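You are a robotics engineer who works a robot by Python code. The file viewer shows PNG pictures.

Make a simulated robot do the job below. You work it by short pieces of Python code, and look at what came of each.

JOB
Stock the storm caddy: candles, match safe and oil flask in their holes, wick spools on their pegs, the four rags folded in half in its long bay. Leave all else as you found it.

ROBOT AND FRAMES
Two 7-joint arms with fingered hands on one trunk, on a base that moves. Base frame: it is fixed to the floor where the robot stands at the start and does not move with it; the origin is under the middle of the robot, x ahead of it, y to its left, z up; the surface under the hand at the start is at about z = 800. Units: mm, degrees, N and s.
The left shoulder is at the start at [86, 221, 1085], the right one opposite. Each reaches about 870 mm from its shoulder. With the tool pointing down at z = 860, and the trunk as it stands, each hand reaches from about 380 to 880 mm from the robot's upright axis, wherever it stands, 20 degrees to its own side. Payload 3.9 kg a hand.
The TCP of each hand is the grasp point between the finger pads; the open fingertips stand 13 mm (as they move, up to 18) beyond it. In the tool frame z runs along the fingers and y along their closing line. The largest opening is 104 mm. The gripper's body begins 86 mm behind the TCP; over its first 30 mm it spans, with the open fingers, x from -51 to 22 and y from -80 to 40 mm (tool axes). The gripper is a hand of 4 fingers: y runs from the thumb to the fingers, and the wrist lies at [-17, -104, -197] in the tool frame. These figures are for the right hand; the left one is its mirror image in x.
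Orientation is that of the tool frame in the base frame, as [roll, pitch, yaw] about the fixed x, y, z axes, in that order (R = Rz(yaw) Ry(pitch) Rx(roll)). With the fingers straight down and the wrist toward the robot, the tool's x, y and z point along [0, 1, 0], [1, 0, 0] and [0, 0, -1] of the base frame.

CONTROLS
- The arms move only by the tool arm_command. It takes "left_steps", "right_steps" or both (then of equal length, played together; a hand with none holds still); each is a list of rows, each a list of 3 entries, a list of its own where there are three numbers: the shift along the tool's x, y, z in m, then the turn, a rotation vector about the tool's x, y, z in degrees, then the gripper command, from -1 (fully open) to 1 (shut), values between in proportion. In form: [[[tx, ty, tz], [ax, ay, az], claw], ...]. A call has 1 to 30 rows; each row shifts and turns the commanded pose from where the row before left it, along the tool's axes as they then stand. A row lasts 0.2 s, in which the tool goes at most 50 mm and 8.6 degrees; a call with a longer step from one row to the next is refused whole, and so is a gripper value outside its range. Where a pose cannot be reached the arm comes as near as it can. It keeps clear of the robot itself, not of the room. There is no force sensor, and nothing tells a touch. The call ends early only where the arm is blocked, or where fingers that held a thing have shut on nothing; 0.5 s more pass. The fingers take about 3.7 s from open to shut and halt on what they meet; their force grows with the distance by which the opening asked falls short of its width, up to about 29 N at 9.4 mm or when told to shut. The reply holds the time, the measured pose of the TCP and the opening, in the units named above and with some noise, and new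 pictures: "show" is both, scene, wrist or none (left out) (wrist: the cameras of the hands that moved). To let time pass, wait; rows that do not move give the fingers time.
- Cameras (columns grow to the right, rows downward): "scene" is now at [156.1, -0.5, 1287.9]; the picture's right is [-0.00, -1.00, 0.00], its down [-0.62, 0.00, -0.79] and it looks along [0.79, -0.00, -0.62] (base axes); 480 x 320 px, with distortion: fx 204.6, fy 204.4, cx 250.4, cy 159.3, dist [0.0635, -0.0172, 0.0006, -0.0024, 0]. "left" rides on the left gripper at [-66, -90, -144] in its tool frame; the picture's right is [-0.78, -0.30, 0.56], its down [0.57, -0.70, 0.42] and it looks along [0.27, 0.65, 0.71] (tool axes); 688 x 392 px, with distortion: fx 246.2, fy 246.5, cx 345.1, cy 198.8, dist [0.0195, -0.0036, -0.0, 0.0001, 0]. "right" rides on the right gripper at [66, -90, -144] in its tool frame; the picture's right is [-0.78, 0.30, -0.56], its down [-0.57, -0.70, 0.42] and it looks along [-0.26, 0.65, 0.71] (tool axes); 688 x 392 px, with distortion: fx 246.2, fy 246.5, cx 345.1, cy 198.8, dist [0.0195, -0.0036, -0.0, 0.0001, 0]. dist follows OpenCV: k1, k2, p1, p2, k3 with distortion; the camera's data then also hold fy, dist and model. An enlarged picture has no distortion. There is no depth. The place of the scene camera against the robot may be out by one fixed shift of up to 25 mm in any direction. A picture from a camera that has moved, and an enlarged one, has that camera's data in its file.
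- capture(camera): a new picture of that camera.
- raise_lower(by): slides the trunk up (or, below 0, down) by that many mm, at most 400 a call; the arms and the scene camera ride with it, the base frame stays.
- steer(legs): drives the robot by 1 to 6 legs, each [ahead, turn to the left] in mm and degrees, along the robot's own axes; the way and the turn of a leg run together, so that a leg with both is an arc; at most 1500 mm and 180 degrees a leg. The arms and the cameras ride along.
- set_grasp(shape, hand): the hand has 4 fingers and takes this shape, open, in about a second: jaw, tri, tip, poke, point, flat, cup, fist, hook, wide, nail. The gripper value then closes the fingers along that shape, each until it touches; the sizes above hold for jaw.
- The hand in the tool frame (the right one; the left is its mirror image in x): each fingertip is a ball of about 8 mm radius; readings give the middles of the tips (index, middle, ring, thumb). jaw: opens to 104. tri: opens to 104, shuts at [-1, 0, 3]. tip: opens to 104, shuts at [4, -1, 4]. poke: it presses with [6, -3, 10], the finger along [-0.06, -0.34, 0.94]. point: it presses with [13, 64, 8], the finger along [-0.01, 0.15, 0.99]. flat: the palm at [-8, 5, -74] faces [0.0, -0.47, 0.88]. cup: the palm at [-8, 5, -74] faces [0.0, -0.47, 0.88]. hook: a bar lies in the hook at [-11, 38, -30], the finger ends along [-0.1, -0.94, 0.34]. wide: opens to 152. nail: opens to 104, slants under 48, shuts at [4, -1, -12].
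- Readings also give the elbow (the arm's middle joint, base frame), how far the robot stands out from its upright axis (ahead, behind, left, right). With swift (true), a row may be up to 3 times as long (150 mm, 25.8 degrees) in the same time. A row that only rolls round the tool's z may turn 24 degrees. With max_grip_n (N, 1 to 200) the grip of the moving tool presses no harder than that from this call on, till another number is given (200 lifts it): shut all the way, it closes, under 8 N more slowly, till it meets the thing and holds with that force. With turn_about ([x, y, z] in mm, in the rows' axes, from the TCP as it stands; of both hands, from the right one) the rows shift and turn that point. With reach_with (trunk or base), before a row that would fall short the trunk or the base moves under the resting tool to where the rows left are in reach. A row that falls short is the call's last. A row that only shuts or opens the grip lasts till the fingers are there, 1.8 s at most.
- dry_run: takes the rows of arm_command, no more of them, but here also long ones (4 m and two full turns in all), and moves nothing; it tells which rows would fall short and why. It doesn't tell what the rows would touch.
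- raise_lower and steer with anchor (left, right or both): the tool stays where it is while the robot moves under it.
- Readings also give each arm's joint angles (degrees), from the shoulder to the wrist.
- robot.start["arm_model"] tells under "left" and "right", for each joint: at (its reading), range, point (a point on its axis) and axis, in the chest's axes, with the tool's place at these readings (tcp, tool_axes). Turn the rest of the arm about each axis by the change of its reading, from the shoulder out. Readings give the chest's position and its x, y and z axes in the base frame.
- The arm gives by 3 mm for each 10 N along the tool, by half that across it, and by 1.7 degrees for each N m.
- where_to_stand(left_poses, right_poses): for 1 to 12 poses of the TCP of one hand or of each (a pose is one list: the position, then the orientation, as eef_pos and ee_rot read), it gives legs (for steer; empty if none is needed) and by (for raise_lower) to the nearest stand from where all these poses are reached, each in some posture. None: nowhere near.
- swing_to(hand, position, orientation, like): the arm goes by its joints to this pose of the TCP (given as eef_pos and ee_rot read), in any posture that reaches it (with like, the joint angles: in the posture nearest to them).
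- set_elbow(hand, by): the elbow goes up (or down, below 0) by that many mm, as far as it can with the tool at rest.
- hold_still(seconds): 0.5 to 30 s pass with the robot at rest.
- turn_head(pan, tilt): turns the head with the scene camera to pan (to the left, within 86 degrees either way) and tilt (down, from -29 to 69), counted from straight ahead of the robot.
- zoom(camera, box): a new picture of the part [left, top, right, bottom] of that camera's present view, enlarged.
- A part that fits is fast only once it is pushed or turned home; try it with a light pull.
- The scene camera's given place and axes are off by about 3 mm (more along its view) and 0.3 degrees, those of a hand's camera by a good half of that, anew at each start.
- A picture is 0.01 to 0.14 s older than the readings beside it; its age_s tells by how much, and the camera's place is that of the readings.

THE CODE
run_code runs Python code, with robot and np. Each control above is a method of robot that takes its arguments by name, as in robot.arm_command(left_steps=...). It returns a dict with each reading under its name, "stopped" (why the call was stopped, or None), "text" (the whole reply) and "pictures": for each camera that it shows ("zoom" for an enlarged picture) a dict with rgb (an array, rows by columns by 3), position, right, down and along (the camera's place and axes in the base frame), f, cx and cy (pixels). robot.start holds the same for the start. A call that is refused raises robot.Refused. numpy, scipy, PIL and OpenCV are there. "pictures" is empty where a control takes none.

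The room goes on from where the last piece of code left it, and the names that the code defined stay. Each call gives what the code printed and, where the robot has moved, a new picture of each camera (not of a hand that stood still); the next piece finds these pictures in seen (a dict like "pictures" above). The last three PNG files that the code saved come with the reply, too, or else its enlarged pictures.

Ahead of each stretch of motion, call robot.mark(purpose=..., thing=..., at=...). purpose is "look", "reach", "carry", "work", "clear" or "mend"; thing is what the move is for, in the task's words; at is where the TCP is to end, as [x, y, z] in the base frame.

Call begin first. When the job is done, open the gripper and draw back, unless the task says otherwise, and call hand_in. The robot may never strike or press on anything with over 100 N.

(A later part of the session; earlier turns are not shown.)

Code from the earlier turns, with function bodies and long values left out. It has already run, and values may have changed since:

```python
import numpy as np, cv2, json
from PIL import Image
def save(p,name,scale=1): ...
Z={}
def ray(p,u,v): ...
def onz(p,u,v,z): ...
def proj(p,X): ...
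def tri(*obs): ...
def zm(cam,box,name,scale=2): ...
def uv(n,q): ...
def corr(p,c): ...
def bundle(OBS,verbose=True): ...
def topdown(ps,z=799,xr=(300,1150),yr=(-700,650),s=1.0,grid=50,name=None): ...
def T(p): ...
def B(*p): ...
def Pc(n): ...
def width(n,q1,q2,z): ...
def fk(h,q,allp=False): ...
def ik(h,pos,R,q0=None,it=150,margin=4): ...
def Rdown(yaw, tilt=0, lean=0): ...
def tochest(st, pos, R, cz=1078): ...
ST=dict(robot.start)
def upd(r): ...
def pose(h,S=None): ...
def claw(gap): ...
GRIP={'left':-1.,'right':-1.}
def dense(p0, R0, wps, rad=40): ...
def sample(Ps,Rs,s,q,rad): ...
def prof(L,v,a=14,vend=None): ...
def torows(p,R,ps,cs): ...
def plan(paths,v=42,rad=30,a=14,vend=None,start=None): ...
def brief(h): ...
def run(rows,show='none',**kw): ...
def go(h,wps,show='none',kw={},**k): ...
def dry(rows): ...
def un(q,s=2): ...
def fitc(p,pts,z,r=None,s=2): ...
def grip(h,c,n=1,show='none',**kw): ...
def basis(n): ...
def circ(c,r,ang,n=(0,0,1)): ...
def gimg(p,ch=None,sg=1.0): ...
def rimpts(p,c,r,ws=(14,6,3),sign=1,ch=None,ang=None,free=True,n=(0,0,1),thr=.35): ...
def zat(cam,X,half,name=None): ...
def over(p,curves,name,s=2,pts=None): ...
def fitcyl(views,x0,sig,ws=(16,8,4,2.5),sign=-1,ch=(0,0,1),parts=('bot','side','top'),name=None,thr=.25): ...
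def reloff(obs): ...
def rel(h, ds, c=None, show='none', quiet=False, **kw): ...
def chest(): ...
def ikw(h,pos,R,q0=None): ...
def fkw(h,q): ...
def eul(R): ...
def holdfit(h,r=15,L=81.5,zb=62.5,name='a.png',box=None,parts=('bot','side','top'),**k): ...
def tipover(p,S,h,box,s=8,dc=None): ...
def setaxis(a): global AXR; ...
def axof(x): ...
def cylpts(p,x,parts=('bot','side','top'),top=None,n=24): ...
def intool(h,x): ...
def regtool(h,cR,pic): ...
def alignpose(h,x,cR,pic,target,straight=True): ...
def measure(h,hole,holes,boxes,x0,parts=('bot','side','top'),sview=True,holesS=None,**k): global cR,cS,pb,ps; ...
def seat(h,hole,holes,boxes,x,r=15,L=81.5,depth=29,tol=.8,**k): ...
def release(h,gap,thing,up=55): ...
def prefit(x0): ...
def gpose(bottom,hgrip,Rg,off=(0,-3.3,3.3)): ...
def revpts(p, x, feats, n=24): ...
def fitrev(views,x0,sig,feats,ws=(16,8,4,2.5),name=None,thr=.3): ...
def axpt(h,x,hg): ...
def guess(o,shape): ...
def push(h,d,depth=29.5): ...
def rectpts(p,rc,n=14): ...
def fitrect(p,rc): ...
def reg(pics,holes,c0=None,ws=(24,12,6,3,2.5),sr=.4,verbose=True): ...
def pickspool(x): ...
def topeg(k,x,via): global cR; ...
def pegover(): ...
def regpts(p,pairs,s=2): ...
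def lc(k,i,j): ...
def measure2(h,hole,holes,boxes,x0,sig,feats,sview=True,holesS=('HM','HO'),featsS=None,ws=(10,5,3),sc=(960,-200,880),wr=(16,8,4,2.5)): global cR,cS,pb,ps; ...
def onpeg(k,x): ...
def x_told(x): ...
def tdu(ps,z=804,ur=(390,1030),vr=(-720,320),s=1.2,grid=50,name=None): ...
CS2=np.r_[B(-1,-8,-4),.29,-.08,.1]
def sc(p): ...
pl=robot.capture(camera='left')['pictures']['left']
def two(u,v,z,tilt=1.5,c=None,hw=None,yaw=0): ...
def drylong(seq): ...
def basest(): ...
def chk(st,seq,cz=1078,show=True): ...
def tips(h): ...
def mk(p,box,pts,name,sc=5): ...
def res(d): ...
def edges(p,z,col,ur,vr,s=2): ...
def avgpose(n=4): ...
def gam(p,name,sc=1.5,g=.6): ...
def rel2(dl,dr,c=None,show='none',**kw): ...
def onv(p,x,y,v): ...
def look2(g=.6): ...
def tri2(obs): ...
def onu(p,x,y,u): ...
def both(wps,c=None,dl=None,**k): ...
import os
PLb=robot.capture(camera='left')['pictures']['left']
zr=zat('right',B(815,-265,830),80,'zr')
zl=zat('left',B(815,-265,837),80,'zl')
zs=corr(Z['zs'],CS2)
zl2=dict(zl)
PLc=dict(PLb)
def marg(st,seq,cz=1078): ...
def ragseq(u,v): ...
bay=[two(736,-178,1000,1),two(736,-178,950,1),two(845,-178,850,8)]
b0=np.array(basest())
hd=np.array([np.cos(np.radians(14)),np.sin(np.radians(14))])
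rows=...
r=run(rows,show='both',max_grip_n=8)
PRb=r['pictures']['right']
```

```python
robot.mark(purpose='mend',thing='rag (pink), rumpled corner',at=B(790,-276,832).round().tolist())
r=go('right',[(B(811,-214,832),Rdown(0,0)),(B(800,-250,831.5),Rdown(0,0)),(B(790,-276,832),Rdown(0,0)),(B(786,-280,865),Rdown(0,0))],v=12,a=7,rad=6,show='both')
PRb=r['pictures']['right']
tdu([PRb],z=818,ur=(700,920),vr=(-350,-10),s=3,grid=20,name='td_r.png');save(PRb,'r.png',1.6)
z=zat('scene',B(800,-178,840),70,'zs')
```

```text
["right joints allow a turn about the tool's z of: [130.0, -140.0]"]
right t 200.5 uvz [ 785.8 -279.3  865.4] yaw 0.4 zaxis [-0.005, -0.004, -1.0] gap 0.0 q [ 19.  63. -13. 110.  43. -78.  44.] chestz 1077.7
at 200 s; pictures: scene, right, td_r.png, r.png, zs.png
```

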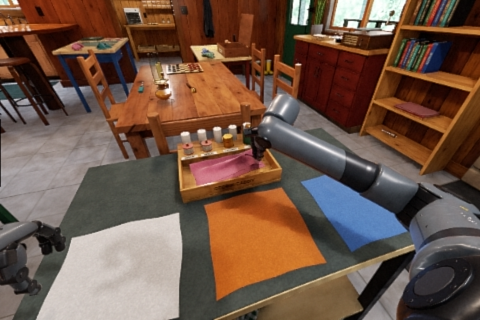

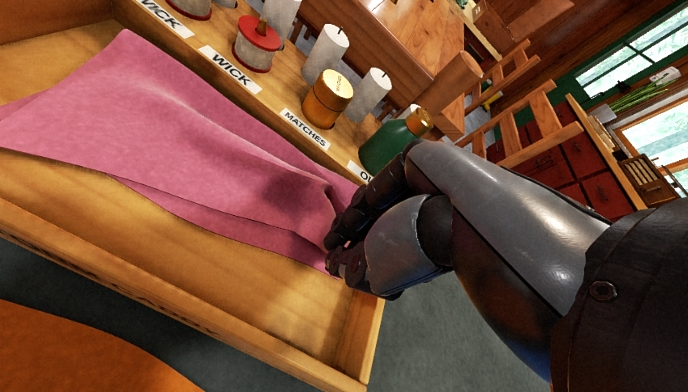

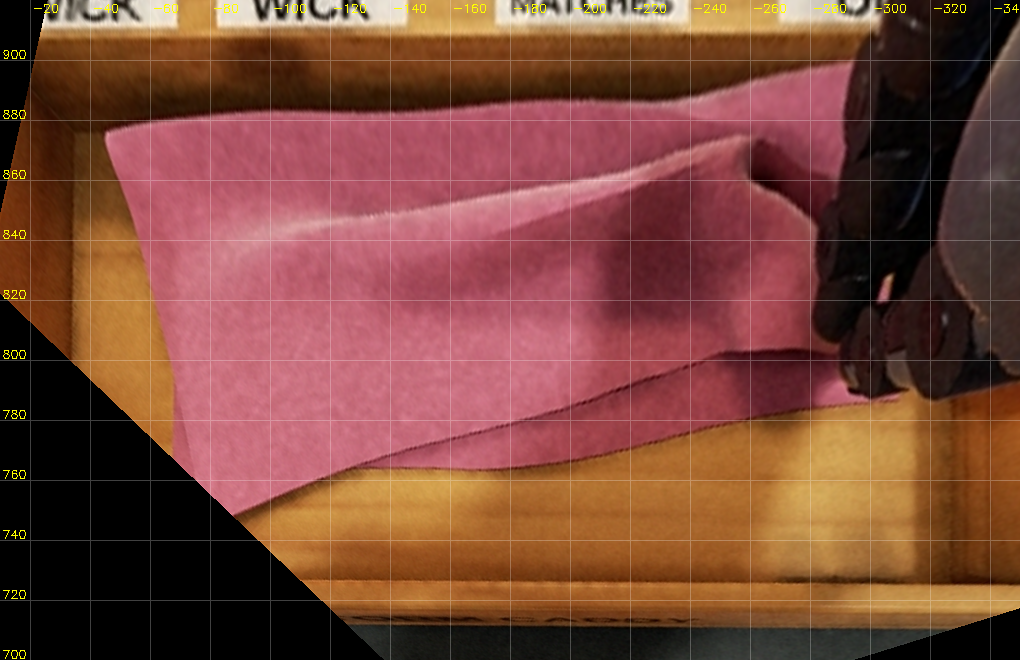

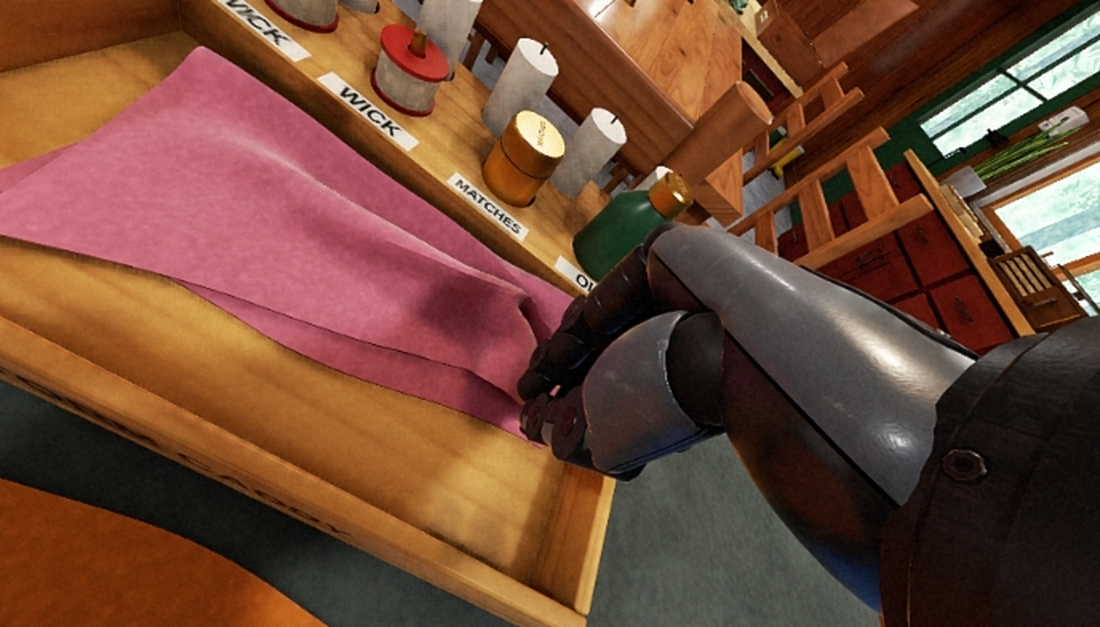

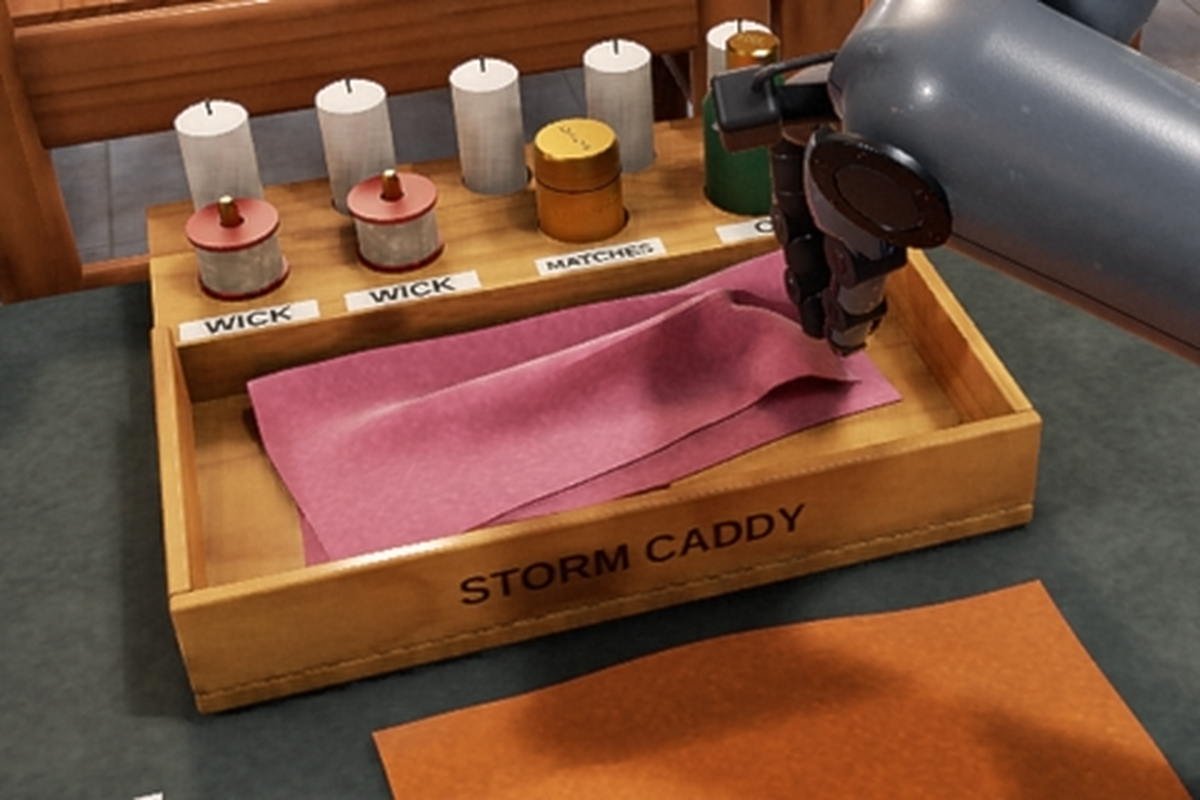

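```python
robot.mark(purpose='reach',thing='rag (white)',at=B(563,26,876).round().tolist())
c=claw(60)
rows=plan({'right':[(B(775,-255,915),Rdown(0,0),c),(B(640,-60,915),Rdown(0,0),c),(B(563,24,876),Rdown(0,0),c)]},v=42,a=12)
dry(rows)
r=run(rows,show='both',max_grip_n=200)
PRw=r['pictures']['right'];PLw=robot.capture(camera='left')['pictures']['left']
def td2(pl,pr,zl,zr,ur,vr,s=2,grid=50):
    tdu([pl],z=zl,ur=ur,vr=vr,s=s,grid=grid,name='/tmp/l_.png');tdu([pr],z=zr,ur=ur,vr=vr,s=s,grid=grid,name='/tmp/r_.png')
    Image.fromarray(np.hstack([np.array(Image.open('/tmp/l_.png')),np.array(Image.open('/tmp/r_.png'))])).save('td.png')
    os.remove('/tmp/l_.png');os.remove('/tmp/r_.png')
td2(PLw,PRw,804,804,(410,730),(-50,300))
z=zat('scene',B(800,-178,840),70,'zs')
for nm,p,z in(('S',sc(r['pictures']['scene']),804),('L0',pl,804),('R',PRw,804),('L',PLw,804)):
    ue,ve=edges(p,z,'white',(410,715),(-40,290))
    print(nm,'u',[(v,*map(float,ue(v))) for v in(25,60,125,190,222)],'\n   v',[(u,*map(float,ve(u))) for u in(500,565,620,660)])
```

```text
13 rows: every row is in reach
right fingertips at the last pose, as now bent (base frame): [[537.0, 187.0, 873.0], [540.0, 169.0, 874.0], [538.0, 148.0, 938.0], [529.0, 177.0, 875.0]]
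["right joints allow a turn about the tool's z of: [60.0, -280.0]"]
right t 203.5 uvz [564.1  24.6 876. ] yaw -0.3 zaxis [0.0, -0.0, -1.0] gap 58.8 q [  50.   39.  -59.  135.   29. -115.   95.] chestz 1076.7
Traceback (most recent call last):
  File "code108", line 15, in <module>
    print(nm,'u',[(v,*map(float,ue(v))) for v in(25,60,125,190,222)],'\n   v',[(u,*map(float,ve(u))) for u in(500,565,620,660)])
                                                                                   ~~~^^^^^^^^^^^^^
TypeError: 'NoneType' object is not iterable
at 204 s; pictures: scene, right, td.png, zs.png
```

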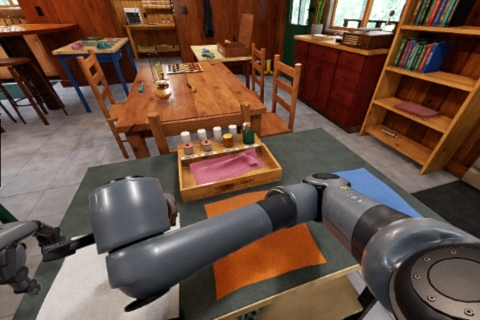

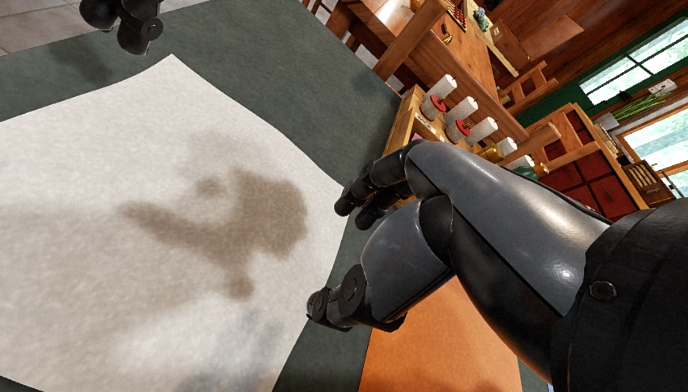

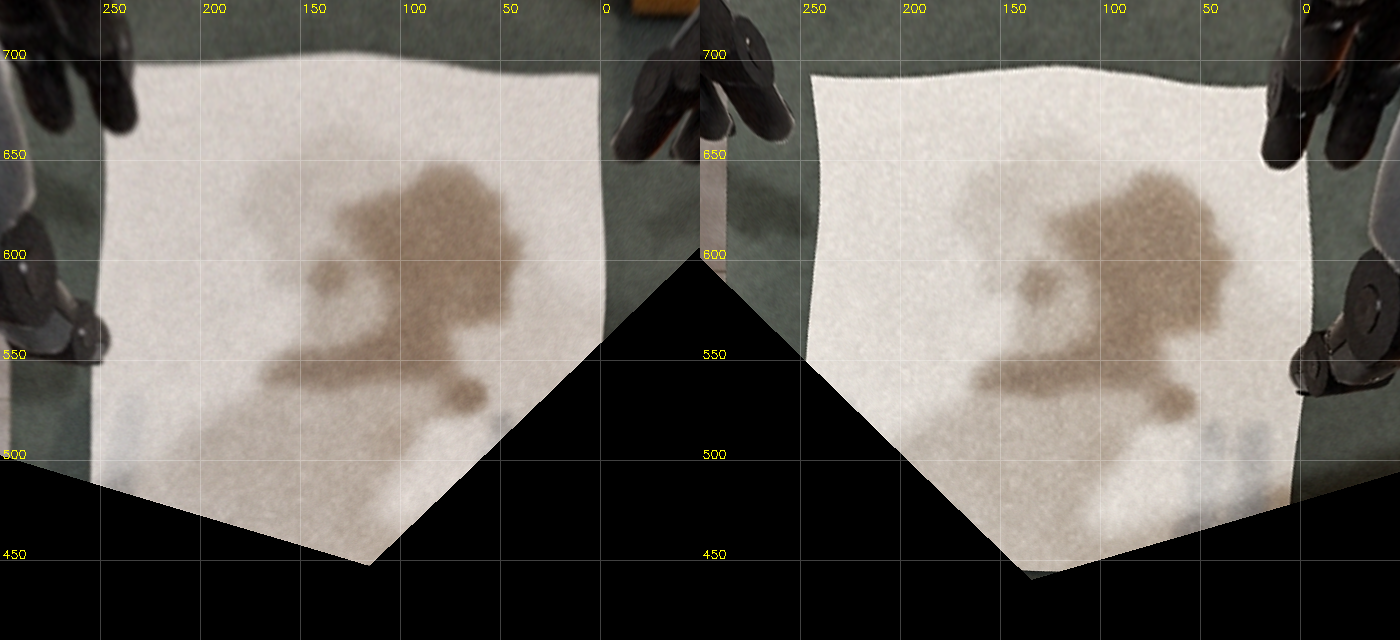

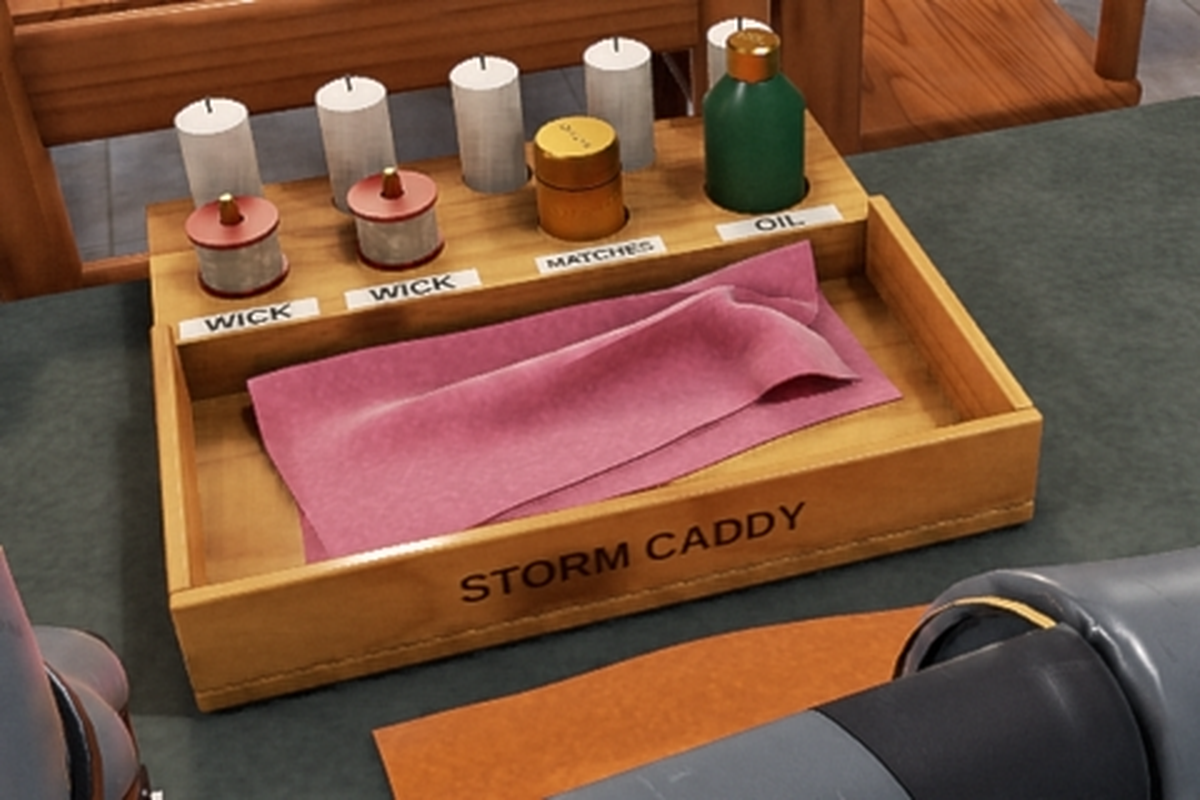

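```python
robot.mark(purpose='reach',thing='rag (white)',at=B(565,25,811).round().tolist())
c=claw(62)
rows=plan({'right':[(B(565.5,25,811),Rdown(0,0),c)],'left':[(B(574,223,813.5),Rdown(0,0),c)]},v=22,a=10,vend=3)
dry(rows)
r=run(rows,show='none')
print(ST['left_fingertips'],ST['right_fingertips'])
look2()
seq=[two(568,124,860,0),two(572,124,900,0),two(580,124,940,0),two(610,110,985,0),two(690,-60,1005,1),two(736,-178,1000,1),two(736,-178,950,1),two(845,-178,850,8)]
drylong(seq);
```

```text
8 rows: every row is in reach
left fingertips at the last pose, as now bent (base frame): [[530.0, 374.0, 810.0], [524.0, 394.0, 810.0], [475.0, 400.0, 868.0], [453.0, 362.0, 811.0]]
right fingertips at the last pose, as now bent (base frame): [[569.0, 200.0, 808.0], [575.0, 179.0, 808.0], [538.0, 149.0, 866.0], [499.0, 169.0, 809.0]]
["left joints allow a turn about the tool's z of: [230.0, -30.0]", "right joints allow a turn about the tool's z of: [60.0, -280.0]"]
right t 205.5 uvz [565.1  25.1 812.1] yaw -0.2 zaxis [0.002, -0.0, -1.0] gap 62.4 q [  45.   40.  -66.  131.   20. -107.   96.] chestz 1076.8
left t 205.5 uvz [573.9 223.4 815.8] yaw -0.0 zaxis [0.005, -0.0, -1.0] gap 61.4 q [ 27.  64. -41. 132.  36. -71.  53.] chestz 1076.8
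[[-10.1, 37.7, 3.6], [11.2, 38.7, 2.4], [29.4, -7.6, -54.4], [-0.1, -40.0, 3.0]] [[10.4, 37.8, 4.2], [-10.6, 38.0, 4.1], [-30.2, -6.4, -54.1], [-1.0, -40.5, 3.1]]
every row is in reach
left fingertips at the last pose, as now bent (base frame): [[874.0, 157.0, 848.0], [868.0, 177.0, 849.0], [813.0, 181.0, 899.0], [797.0, 145.0, 838.0]]
right fingertips at the last pose, as now bent (base frame): [[924.0, -10.0, 850.0], [929.0, -31.0, 850.0], [884.0, -64.0, 901.0], [852.0, -43.0, 840.0]]
at 206 s; pictures: scene, right, left, a.png, b.png
```

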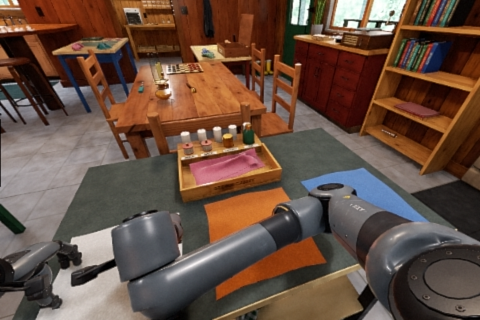

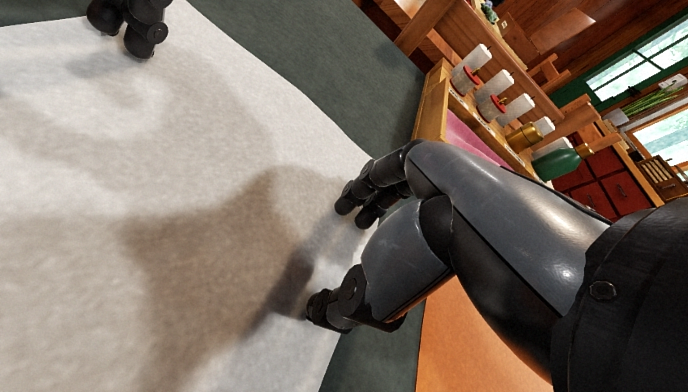

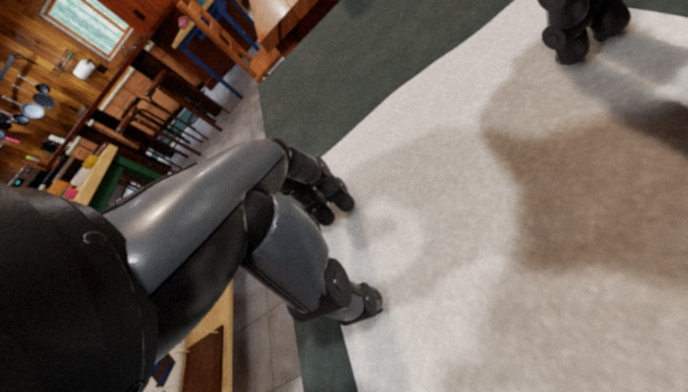

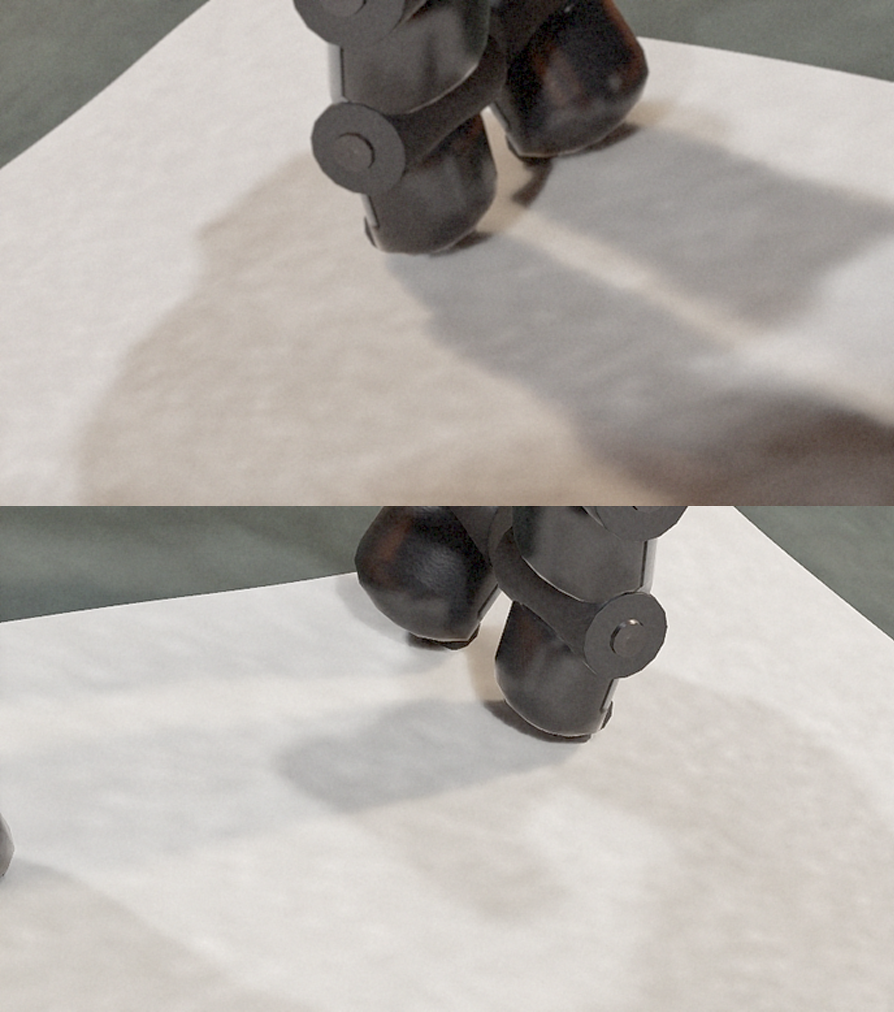

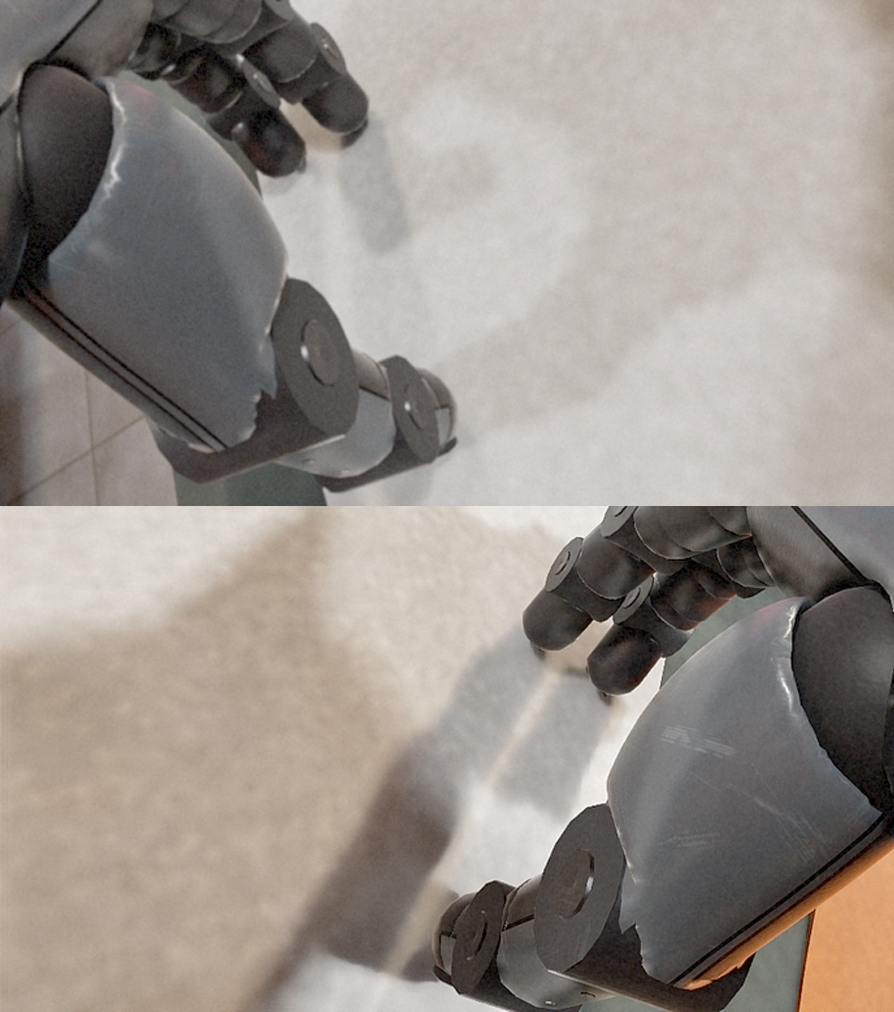

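```python
robot.mark(purpose='work',thing='rag (white)',at=pose('right')[0].round().tolist())
r=run({'left_steps':[[[0,0,.0007],[0,0,0],GRIP['left']],[[0,0,0],[0,0,0],claw(28)]],'right_steps':[[[0,0,.002],[0,0,0],GRIP['right']],[[0,0,0],[0,0,0],claw(28)]]},show='both')
print(ST['left_fingertips'],ST['right_fingertips'])
look2(g=1.)
```

```text
["left joints allow a turn about the tool's z of: [230.0, -30.0]", "right joints allow a turn about the tool's z of: [60.0, -280.0]"]
left t 207.0 uvz [575.3 222.3 815.7] yaw 0.0 zaxis [0.007, -0.002, -1.0] gap 32.4 q [ 27.  64. -41. 132.  36. -71.  53.] chestz 1076.7
right t 207.0 uvz [565.4  25.  810.6] yaw -0.2 zaxis [0.002, 0.002, -1.0] gap 19.0 q [  45.   40.  -66.  131.   20. -107.   96.] chestz 1076.7
[[-9.2, 21.0, 4.0], [11.1, 21.1, 2.3], [30.1, -6.6, -57.9], [-1.4, -20.5, 1.1]] [[8.5, 10.7, 2.9], [-11.2, 11.6, 0.0], [-29.6, -6.7, -58.9], [2.5, -3.0, -3.1]]
at 207 s; pictures: scene, right, left, a.png, b.png
```

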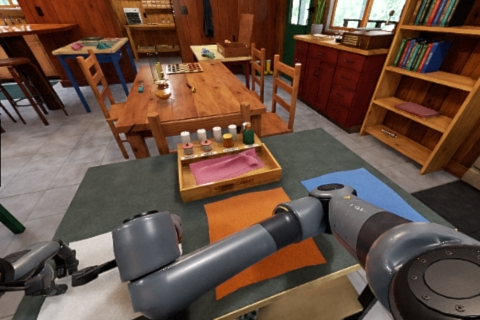

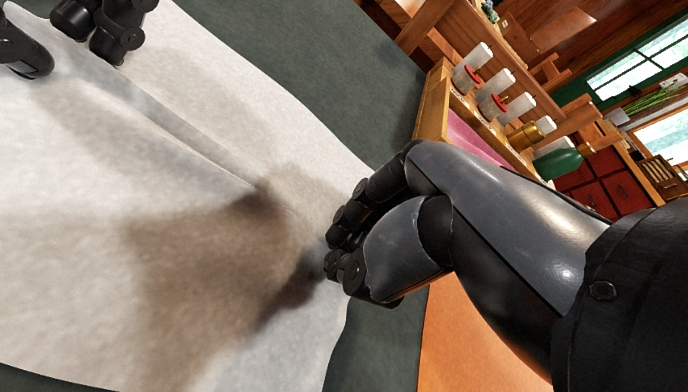

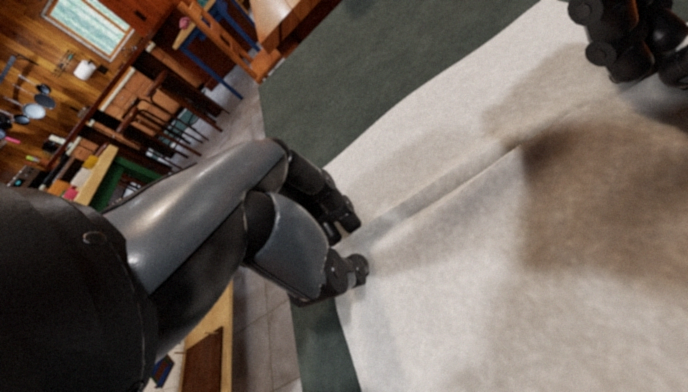

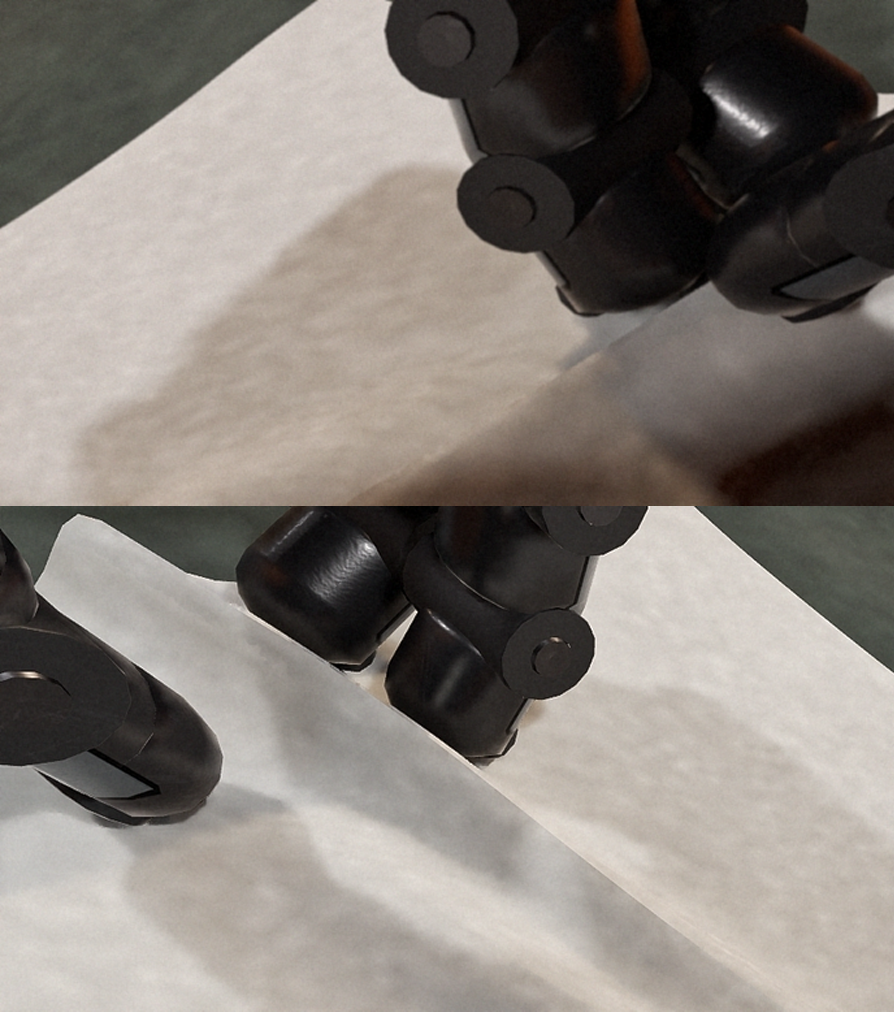

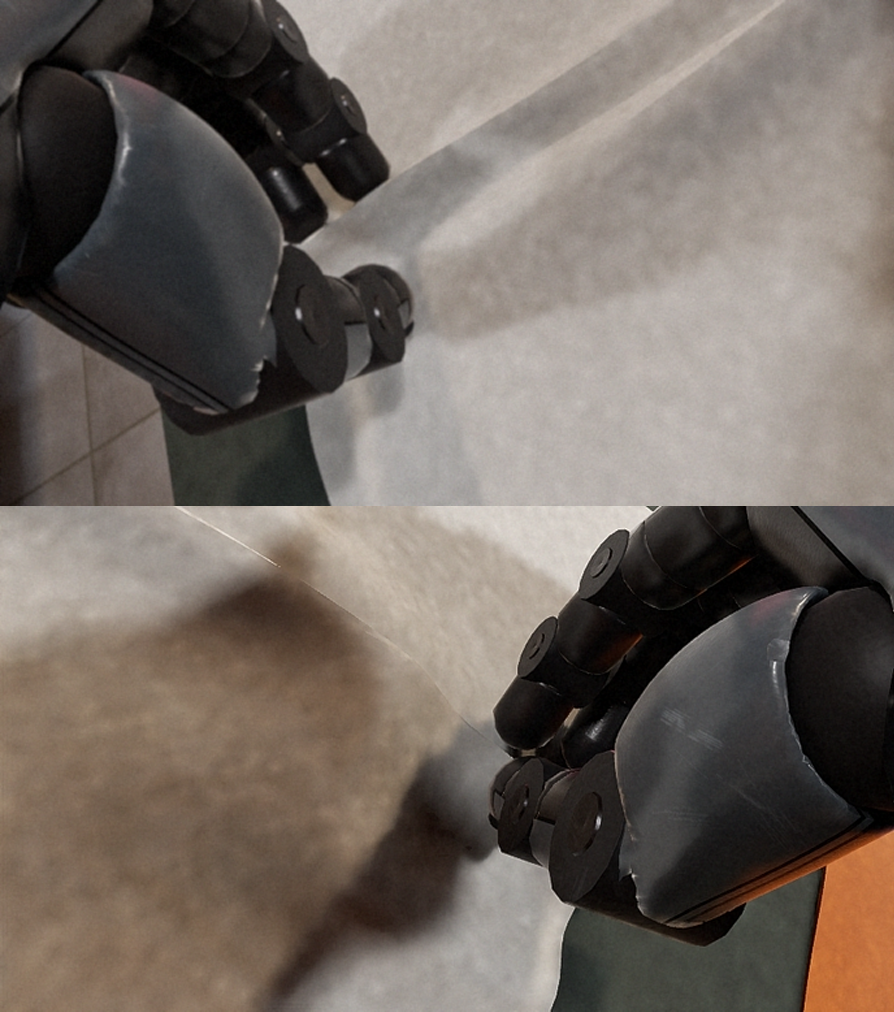

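```python
PLx=robot.capture(camera='left')['pictures']['left'];PRx=robot.capture(camera='right')['pictures']['right']
td2(PLx,PRx,804,800.5,(410,730),(-50,300))
a=robot.zoom(camera='left',box=[568,10,688,120])['pictures']['zoom'];gam(a,'a.png',1.8,.8);
```

```text
at 207 s; pictures: td.png, a.png
```

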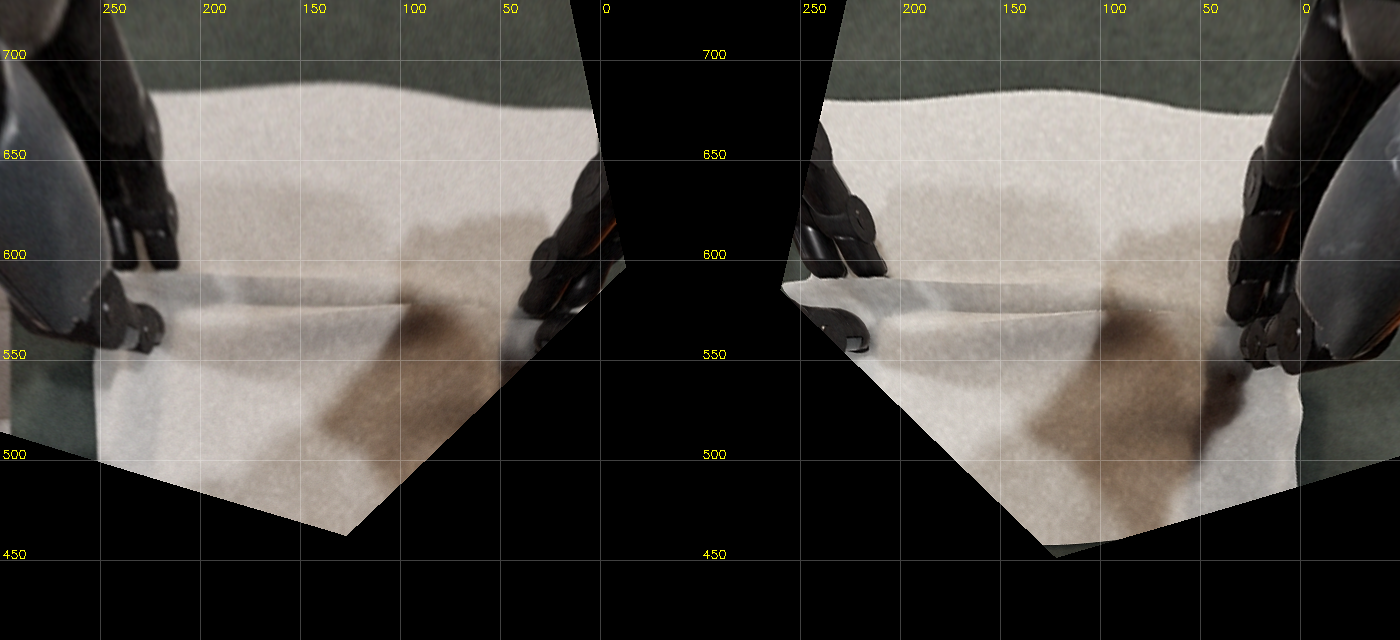

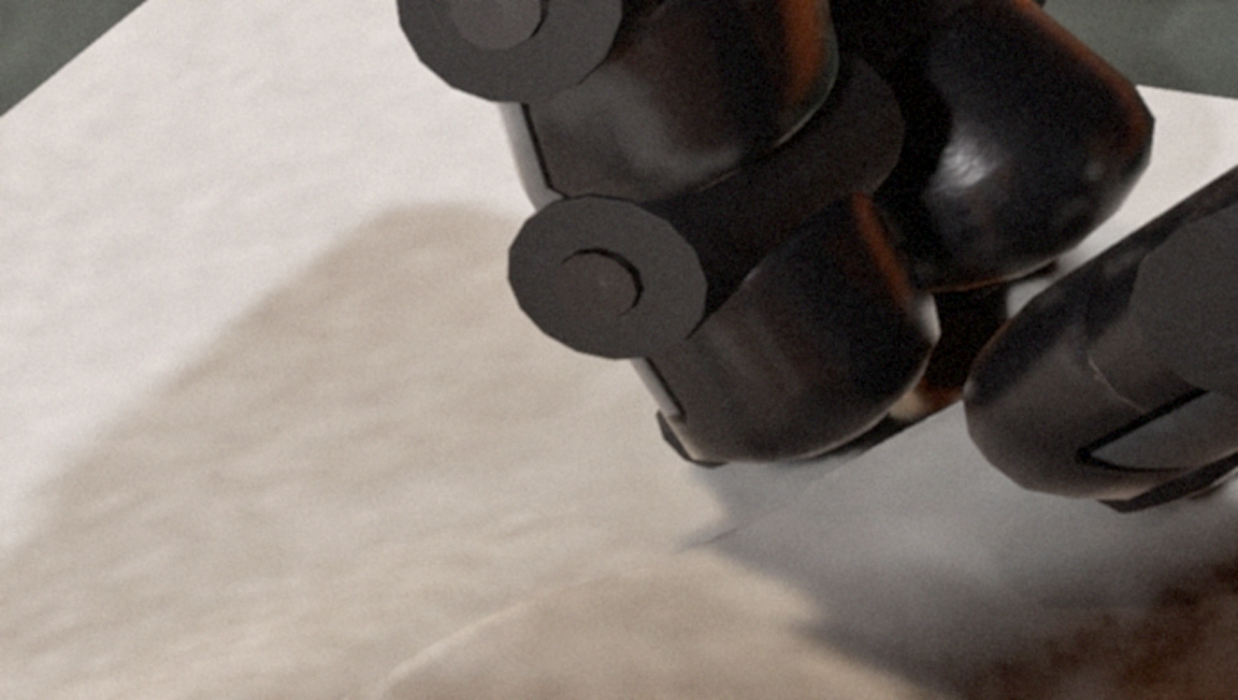

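```python
robot.mark(purpose='mend',thing='rag (white)',at=B(565,25,811).round().tolist())
Z0=[0,0,0]
cl=GRIP['left'];cr=GRIP['right']
r=run({'left_steps':[[Z0,Z0,cl]]*7,
       'right_steps':[[[0,0,-.006],Z0,cr],[[0,0,-.006],Z0,claw(44)],[Z0,Z0,claw(44)],[[0,0,.0001],Z0,claw(44)],[[0,0,.004],Z0,claw(44)],[[0,0,.004],Z0,claw(44)],[[0,0,.0022],Z0,claw(44)]]})
print(ST['left_fingertips'],ST['right_fingertips'])
look2(g=1.)
```

```text
["left joints allow a turn about the tool's z of: [230.0, -30.0]", "right joints allow a turn about the tool's z of: [60.0, -280.0]"]
left t 209.2 uvz [575.5 222.5 816.2] yaw 0.0 zaxis [0.01, -0.002, -1.0] gap 20.4 q [ 27.  64. -41. 132.  35. -71.  53.] chestz 1077.5
right t 209.2 uvz [565.4  24.5 812.4] yaw 0.3 zaxis [-0.0, 0.002, -1.0] gap 43.9 q [  45.   41.  -67.  132.   21. -107.   97.] chestz 1077.5
[[-7.6, 16.2, 4.6], [11.0, 16.1, 4.5], [29.7, -7.2, -54.8], [0.0, -19.5, 1.9]] [[9.2, 29.9, 3.5], [-11.0, 30.3, 5.2], [-30.0, -7.1, -54.1], [-0.1, -31.0, 2.4]]
at 209 s; pictures: scene, right, a.png, b.png
```

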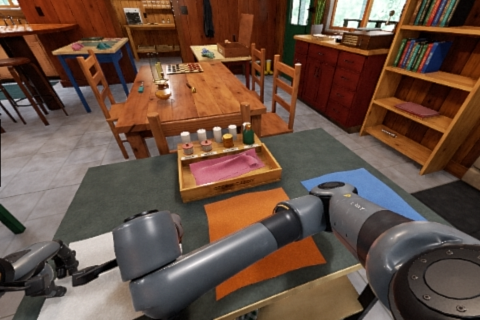

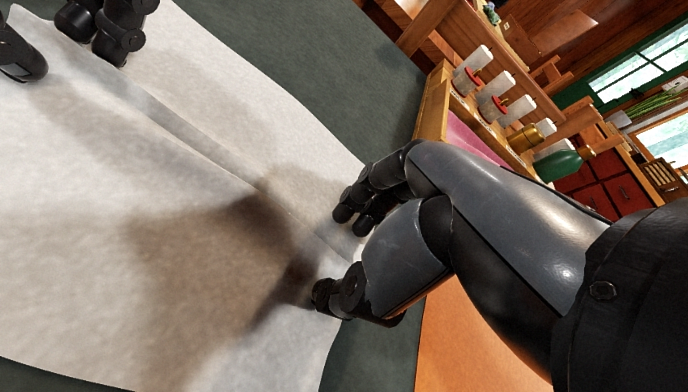

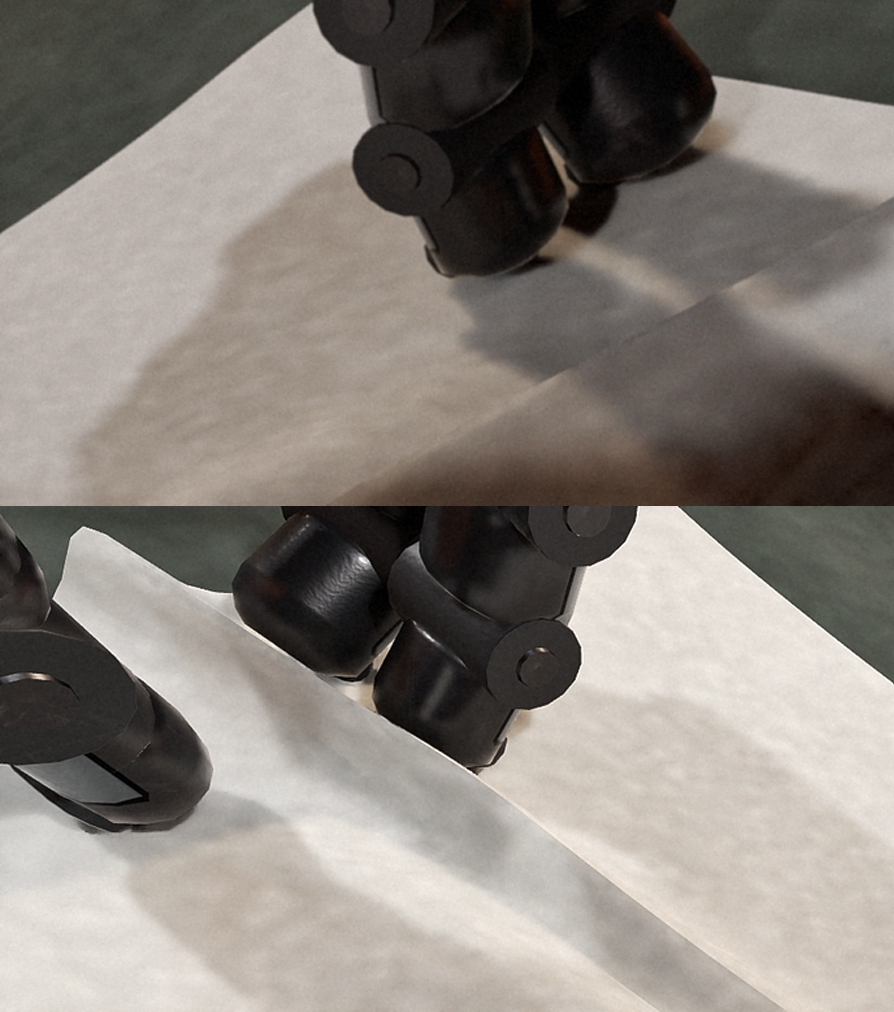

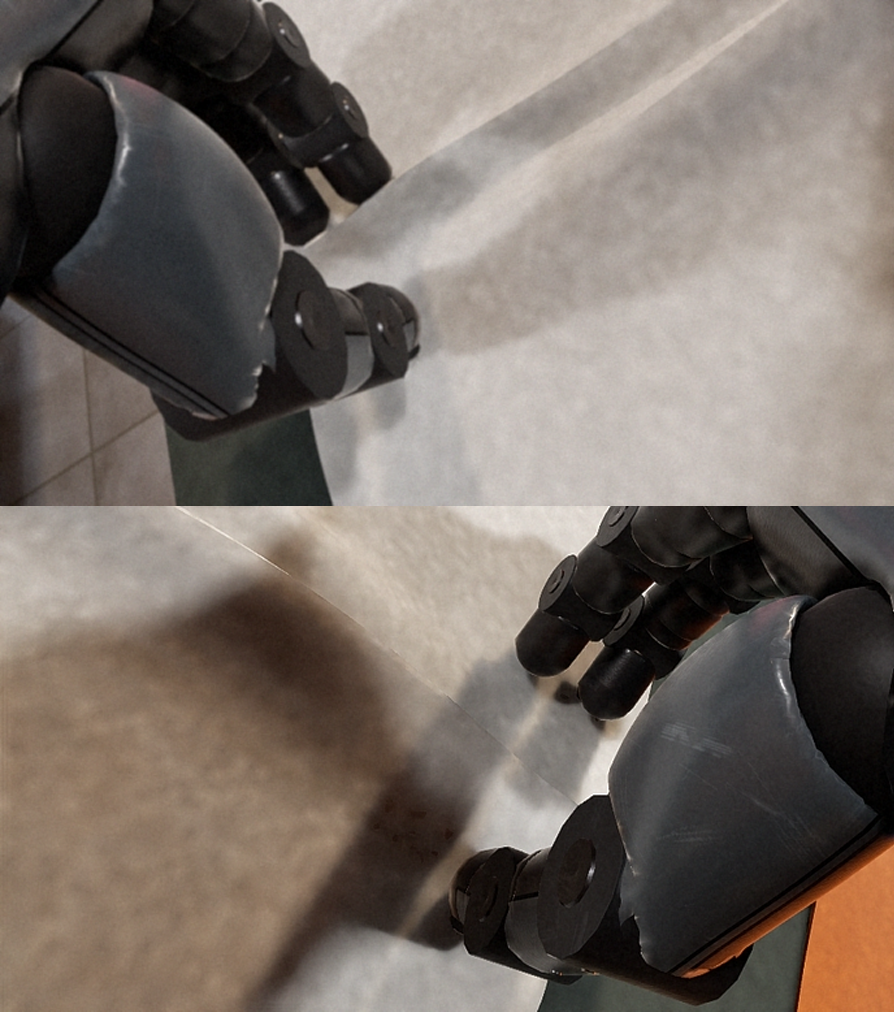

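```python
robot.mark(purpose='work',thing='rag (white)',at=pose('right')[0].round().tolist())
r=run({'left_steps':[[[0,0,-.001],Z0,1],[Z0,Z0,1],[Z0,Z0,1],[Z0,Z0,1],[Z0,Z0,1],[Z0,Z0,1],[Z0,Z0,1],[Z0,Z0,1]],'right_steps':[[Z0,Z0,1]]*8},show='both')
print(ST['left_fingertips'],ST['right_fingertips'])
look2(g=1.)
```

```text
["left joints allow a turn about the tool's z of: [230.0, -30.0]", "right joints allow a turn about the tool's z of: [60.0, -280.0]"]
left t 211.3 uvz [574.4 222.7 816. ] yaw 0.0 zaxis [0.005, -0.002, -1.0] gap 5.0 q [ 27.  64. -41. 132.  36. -71.  53.] chestz 1077.4
right t 211.3 uvz [564.9  25.3 812.8] yaw 0.4 zaxis [-0.002, 0.003, -1.0] gap 1.0 q [  45.   41.  -66.  132.   21. -107.   97.] chestz 1077.4
[[-7.4, 6.9, 4.6], [11.6, 6.9, 3.2], [29.5, -4.5, -63.7], [-0.8, -9.8, 1.1]] [[7.0, 4.7, 4.0], [-11.1, 5.6, 3.4], [-30.0, -7.1, -54.1], [-2.0, -16.1, 3.8]]
at 211 s; pictures: scene, right, left, a.png, b.png
```

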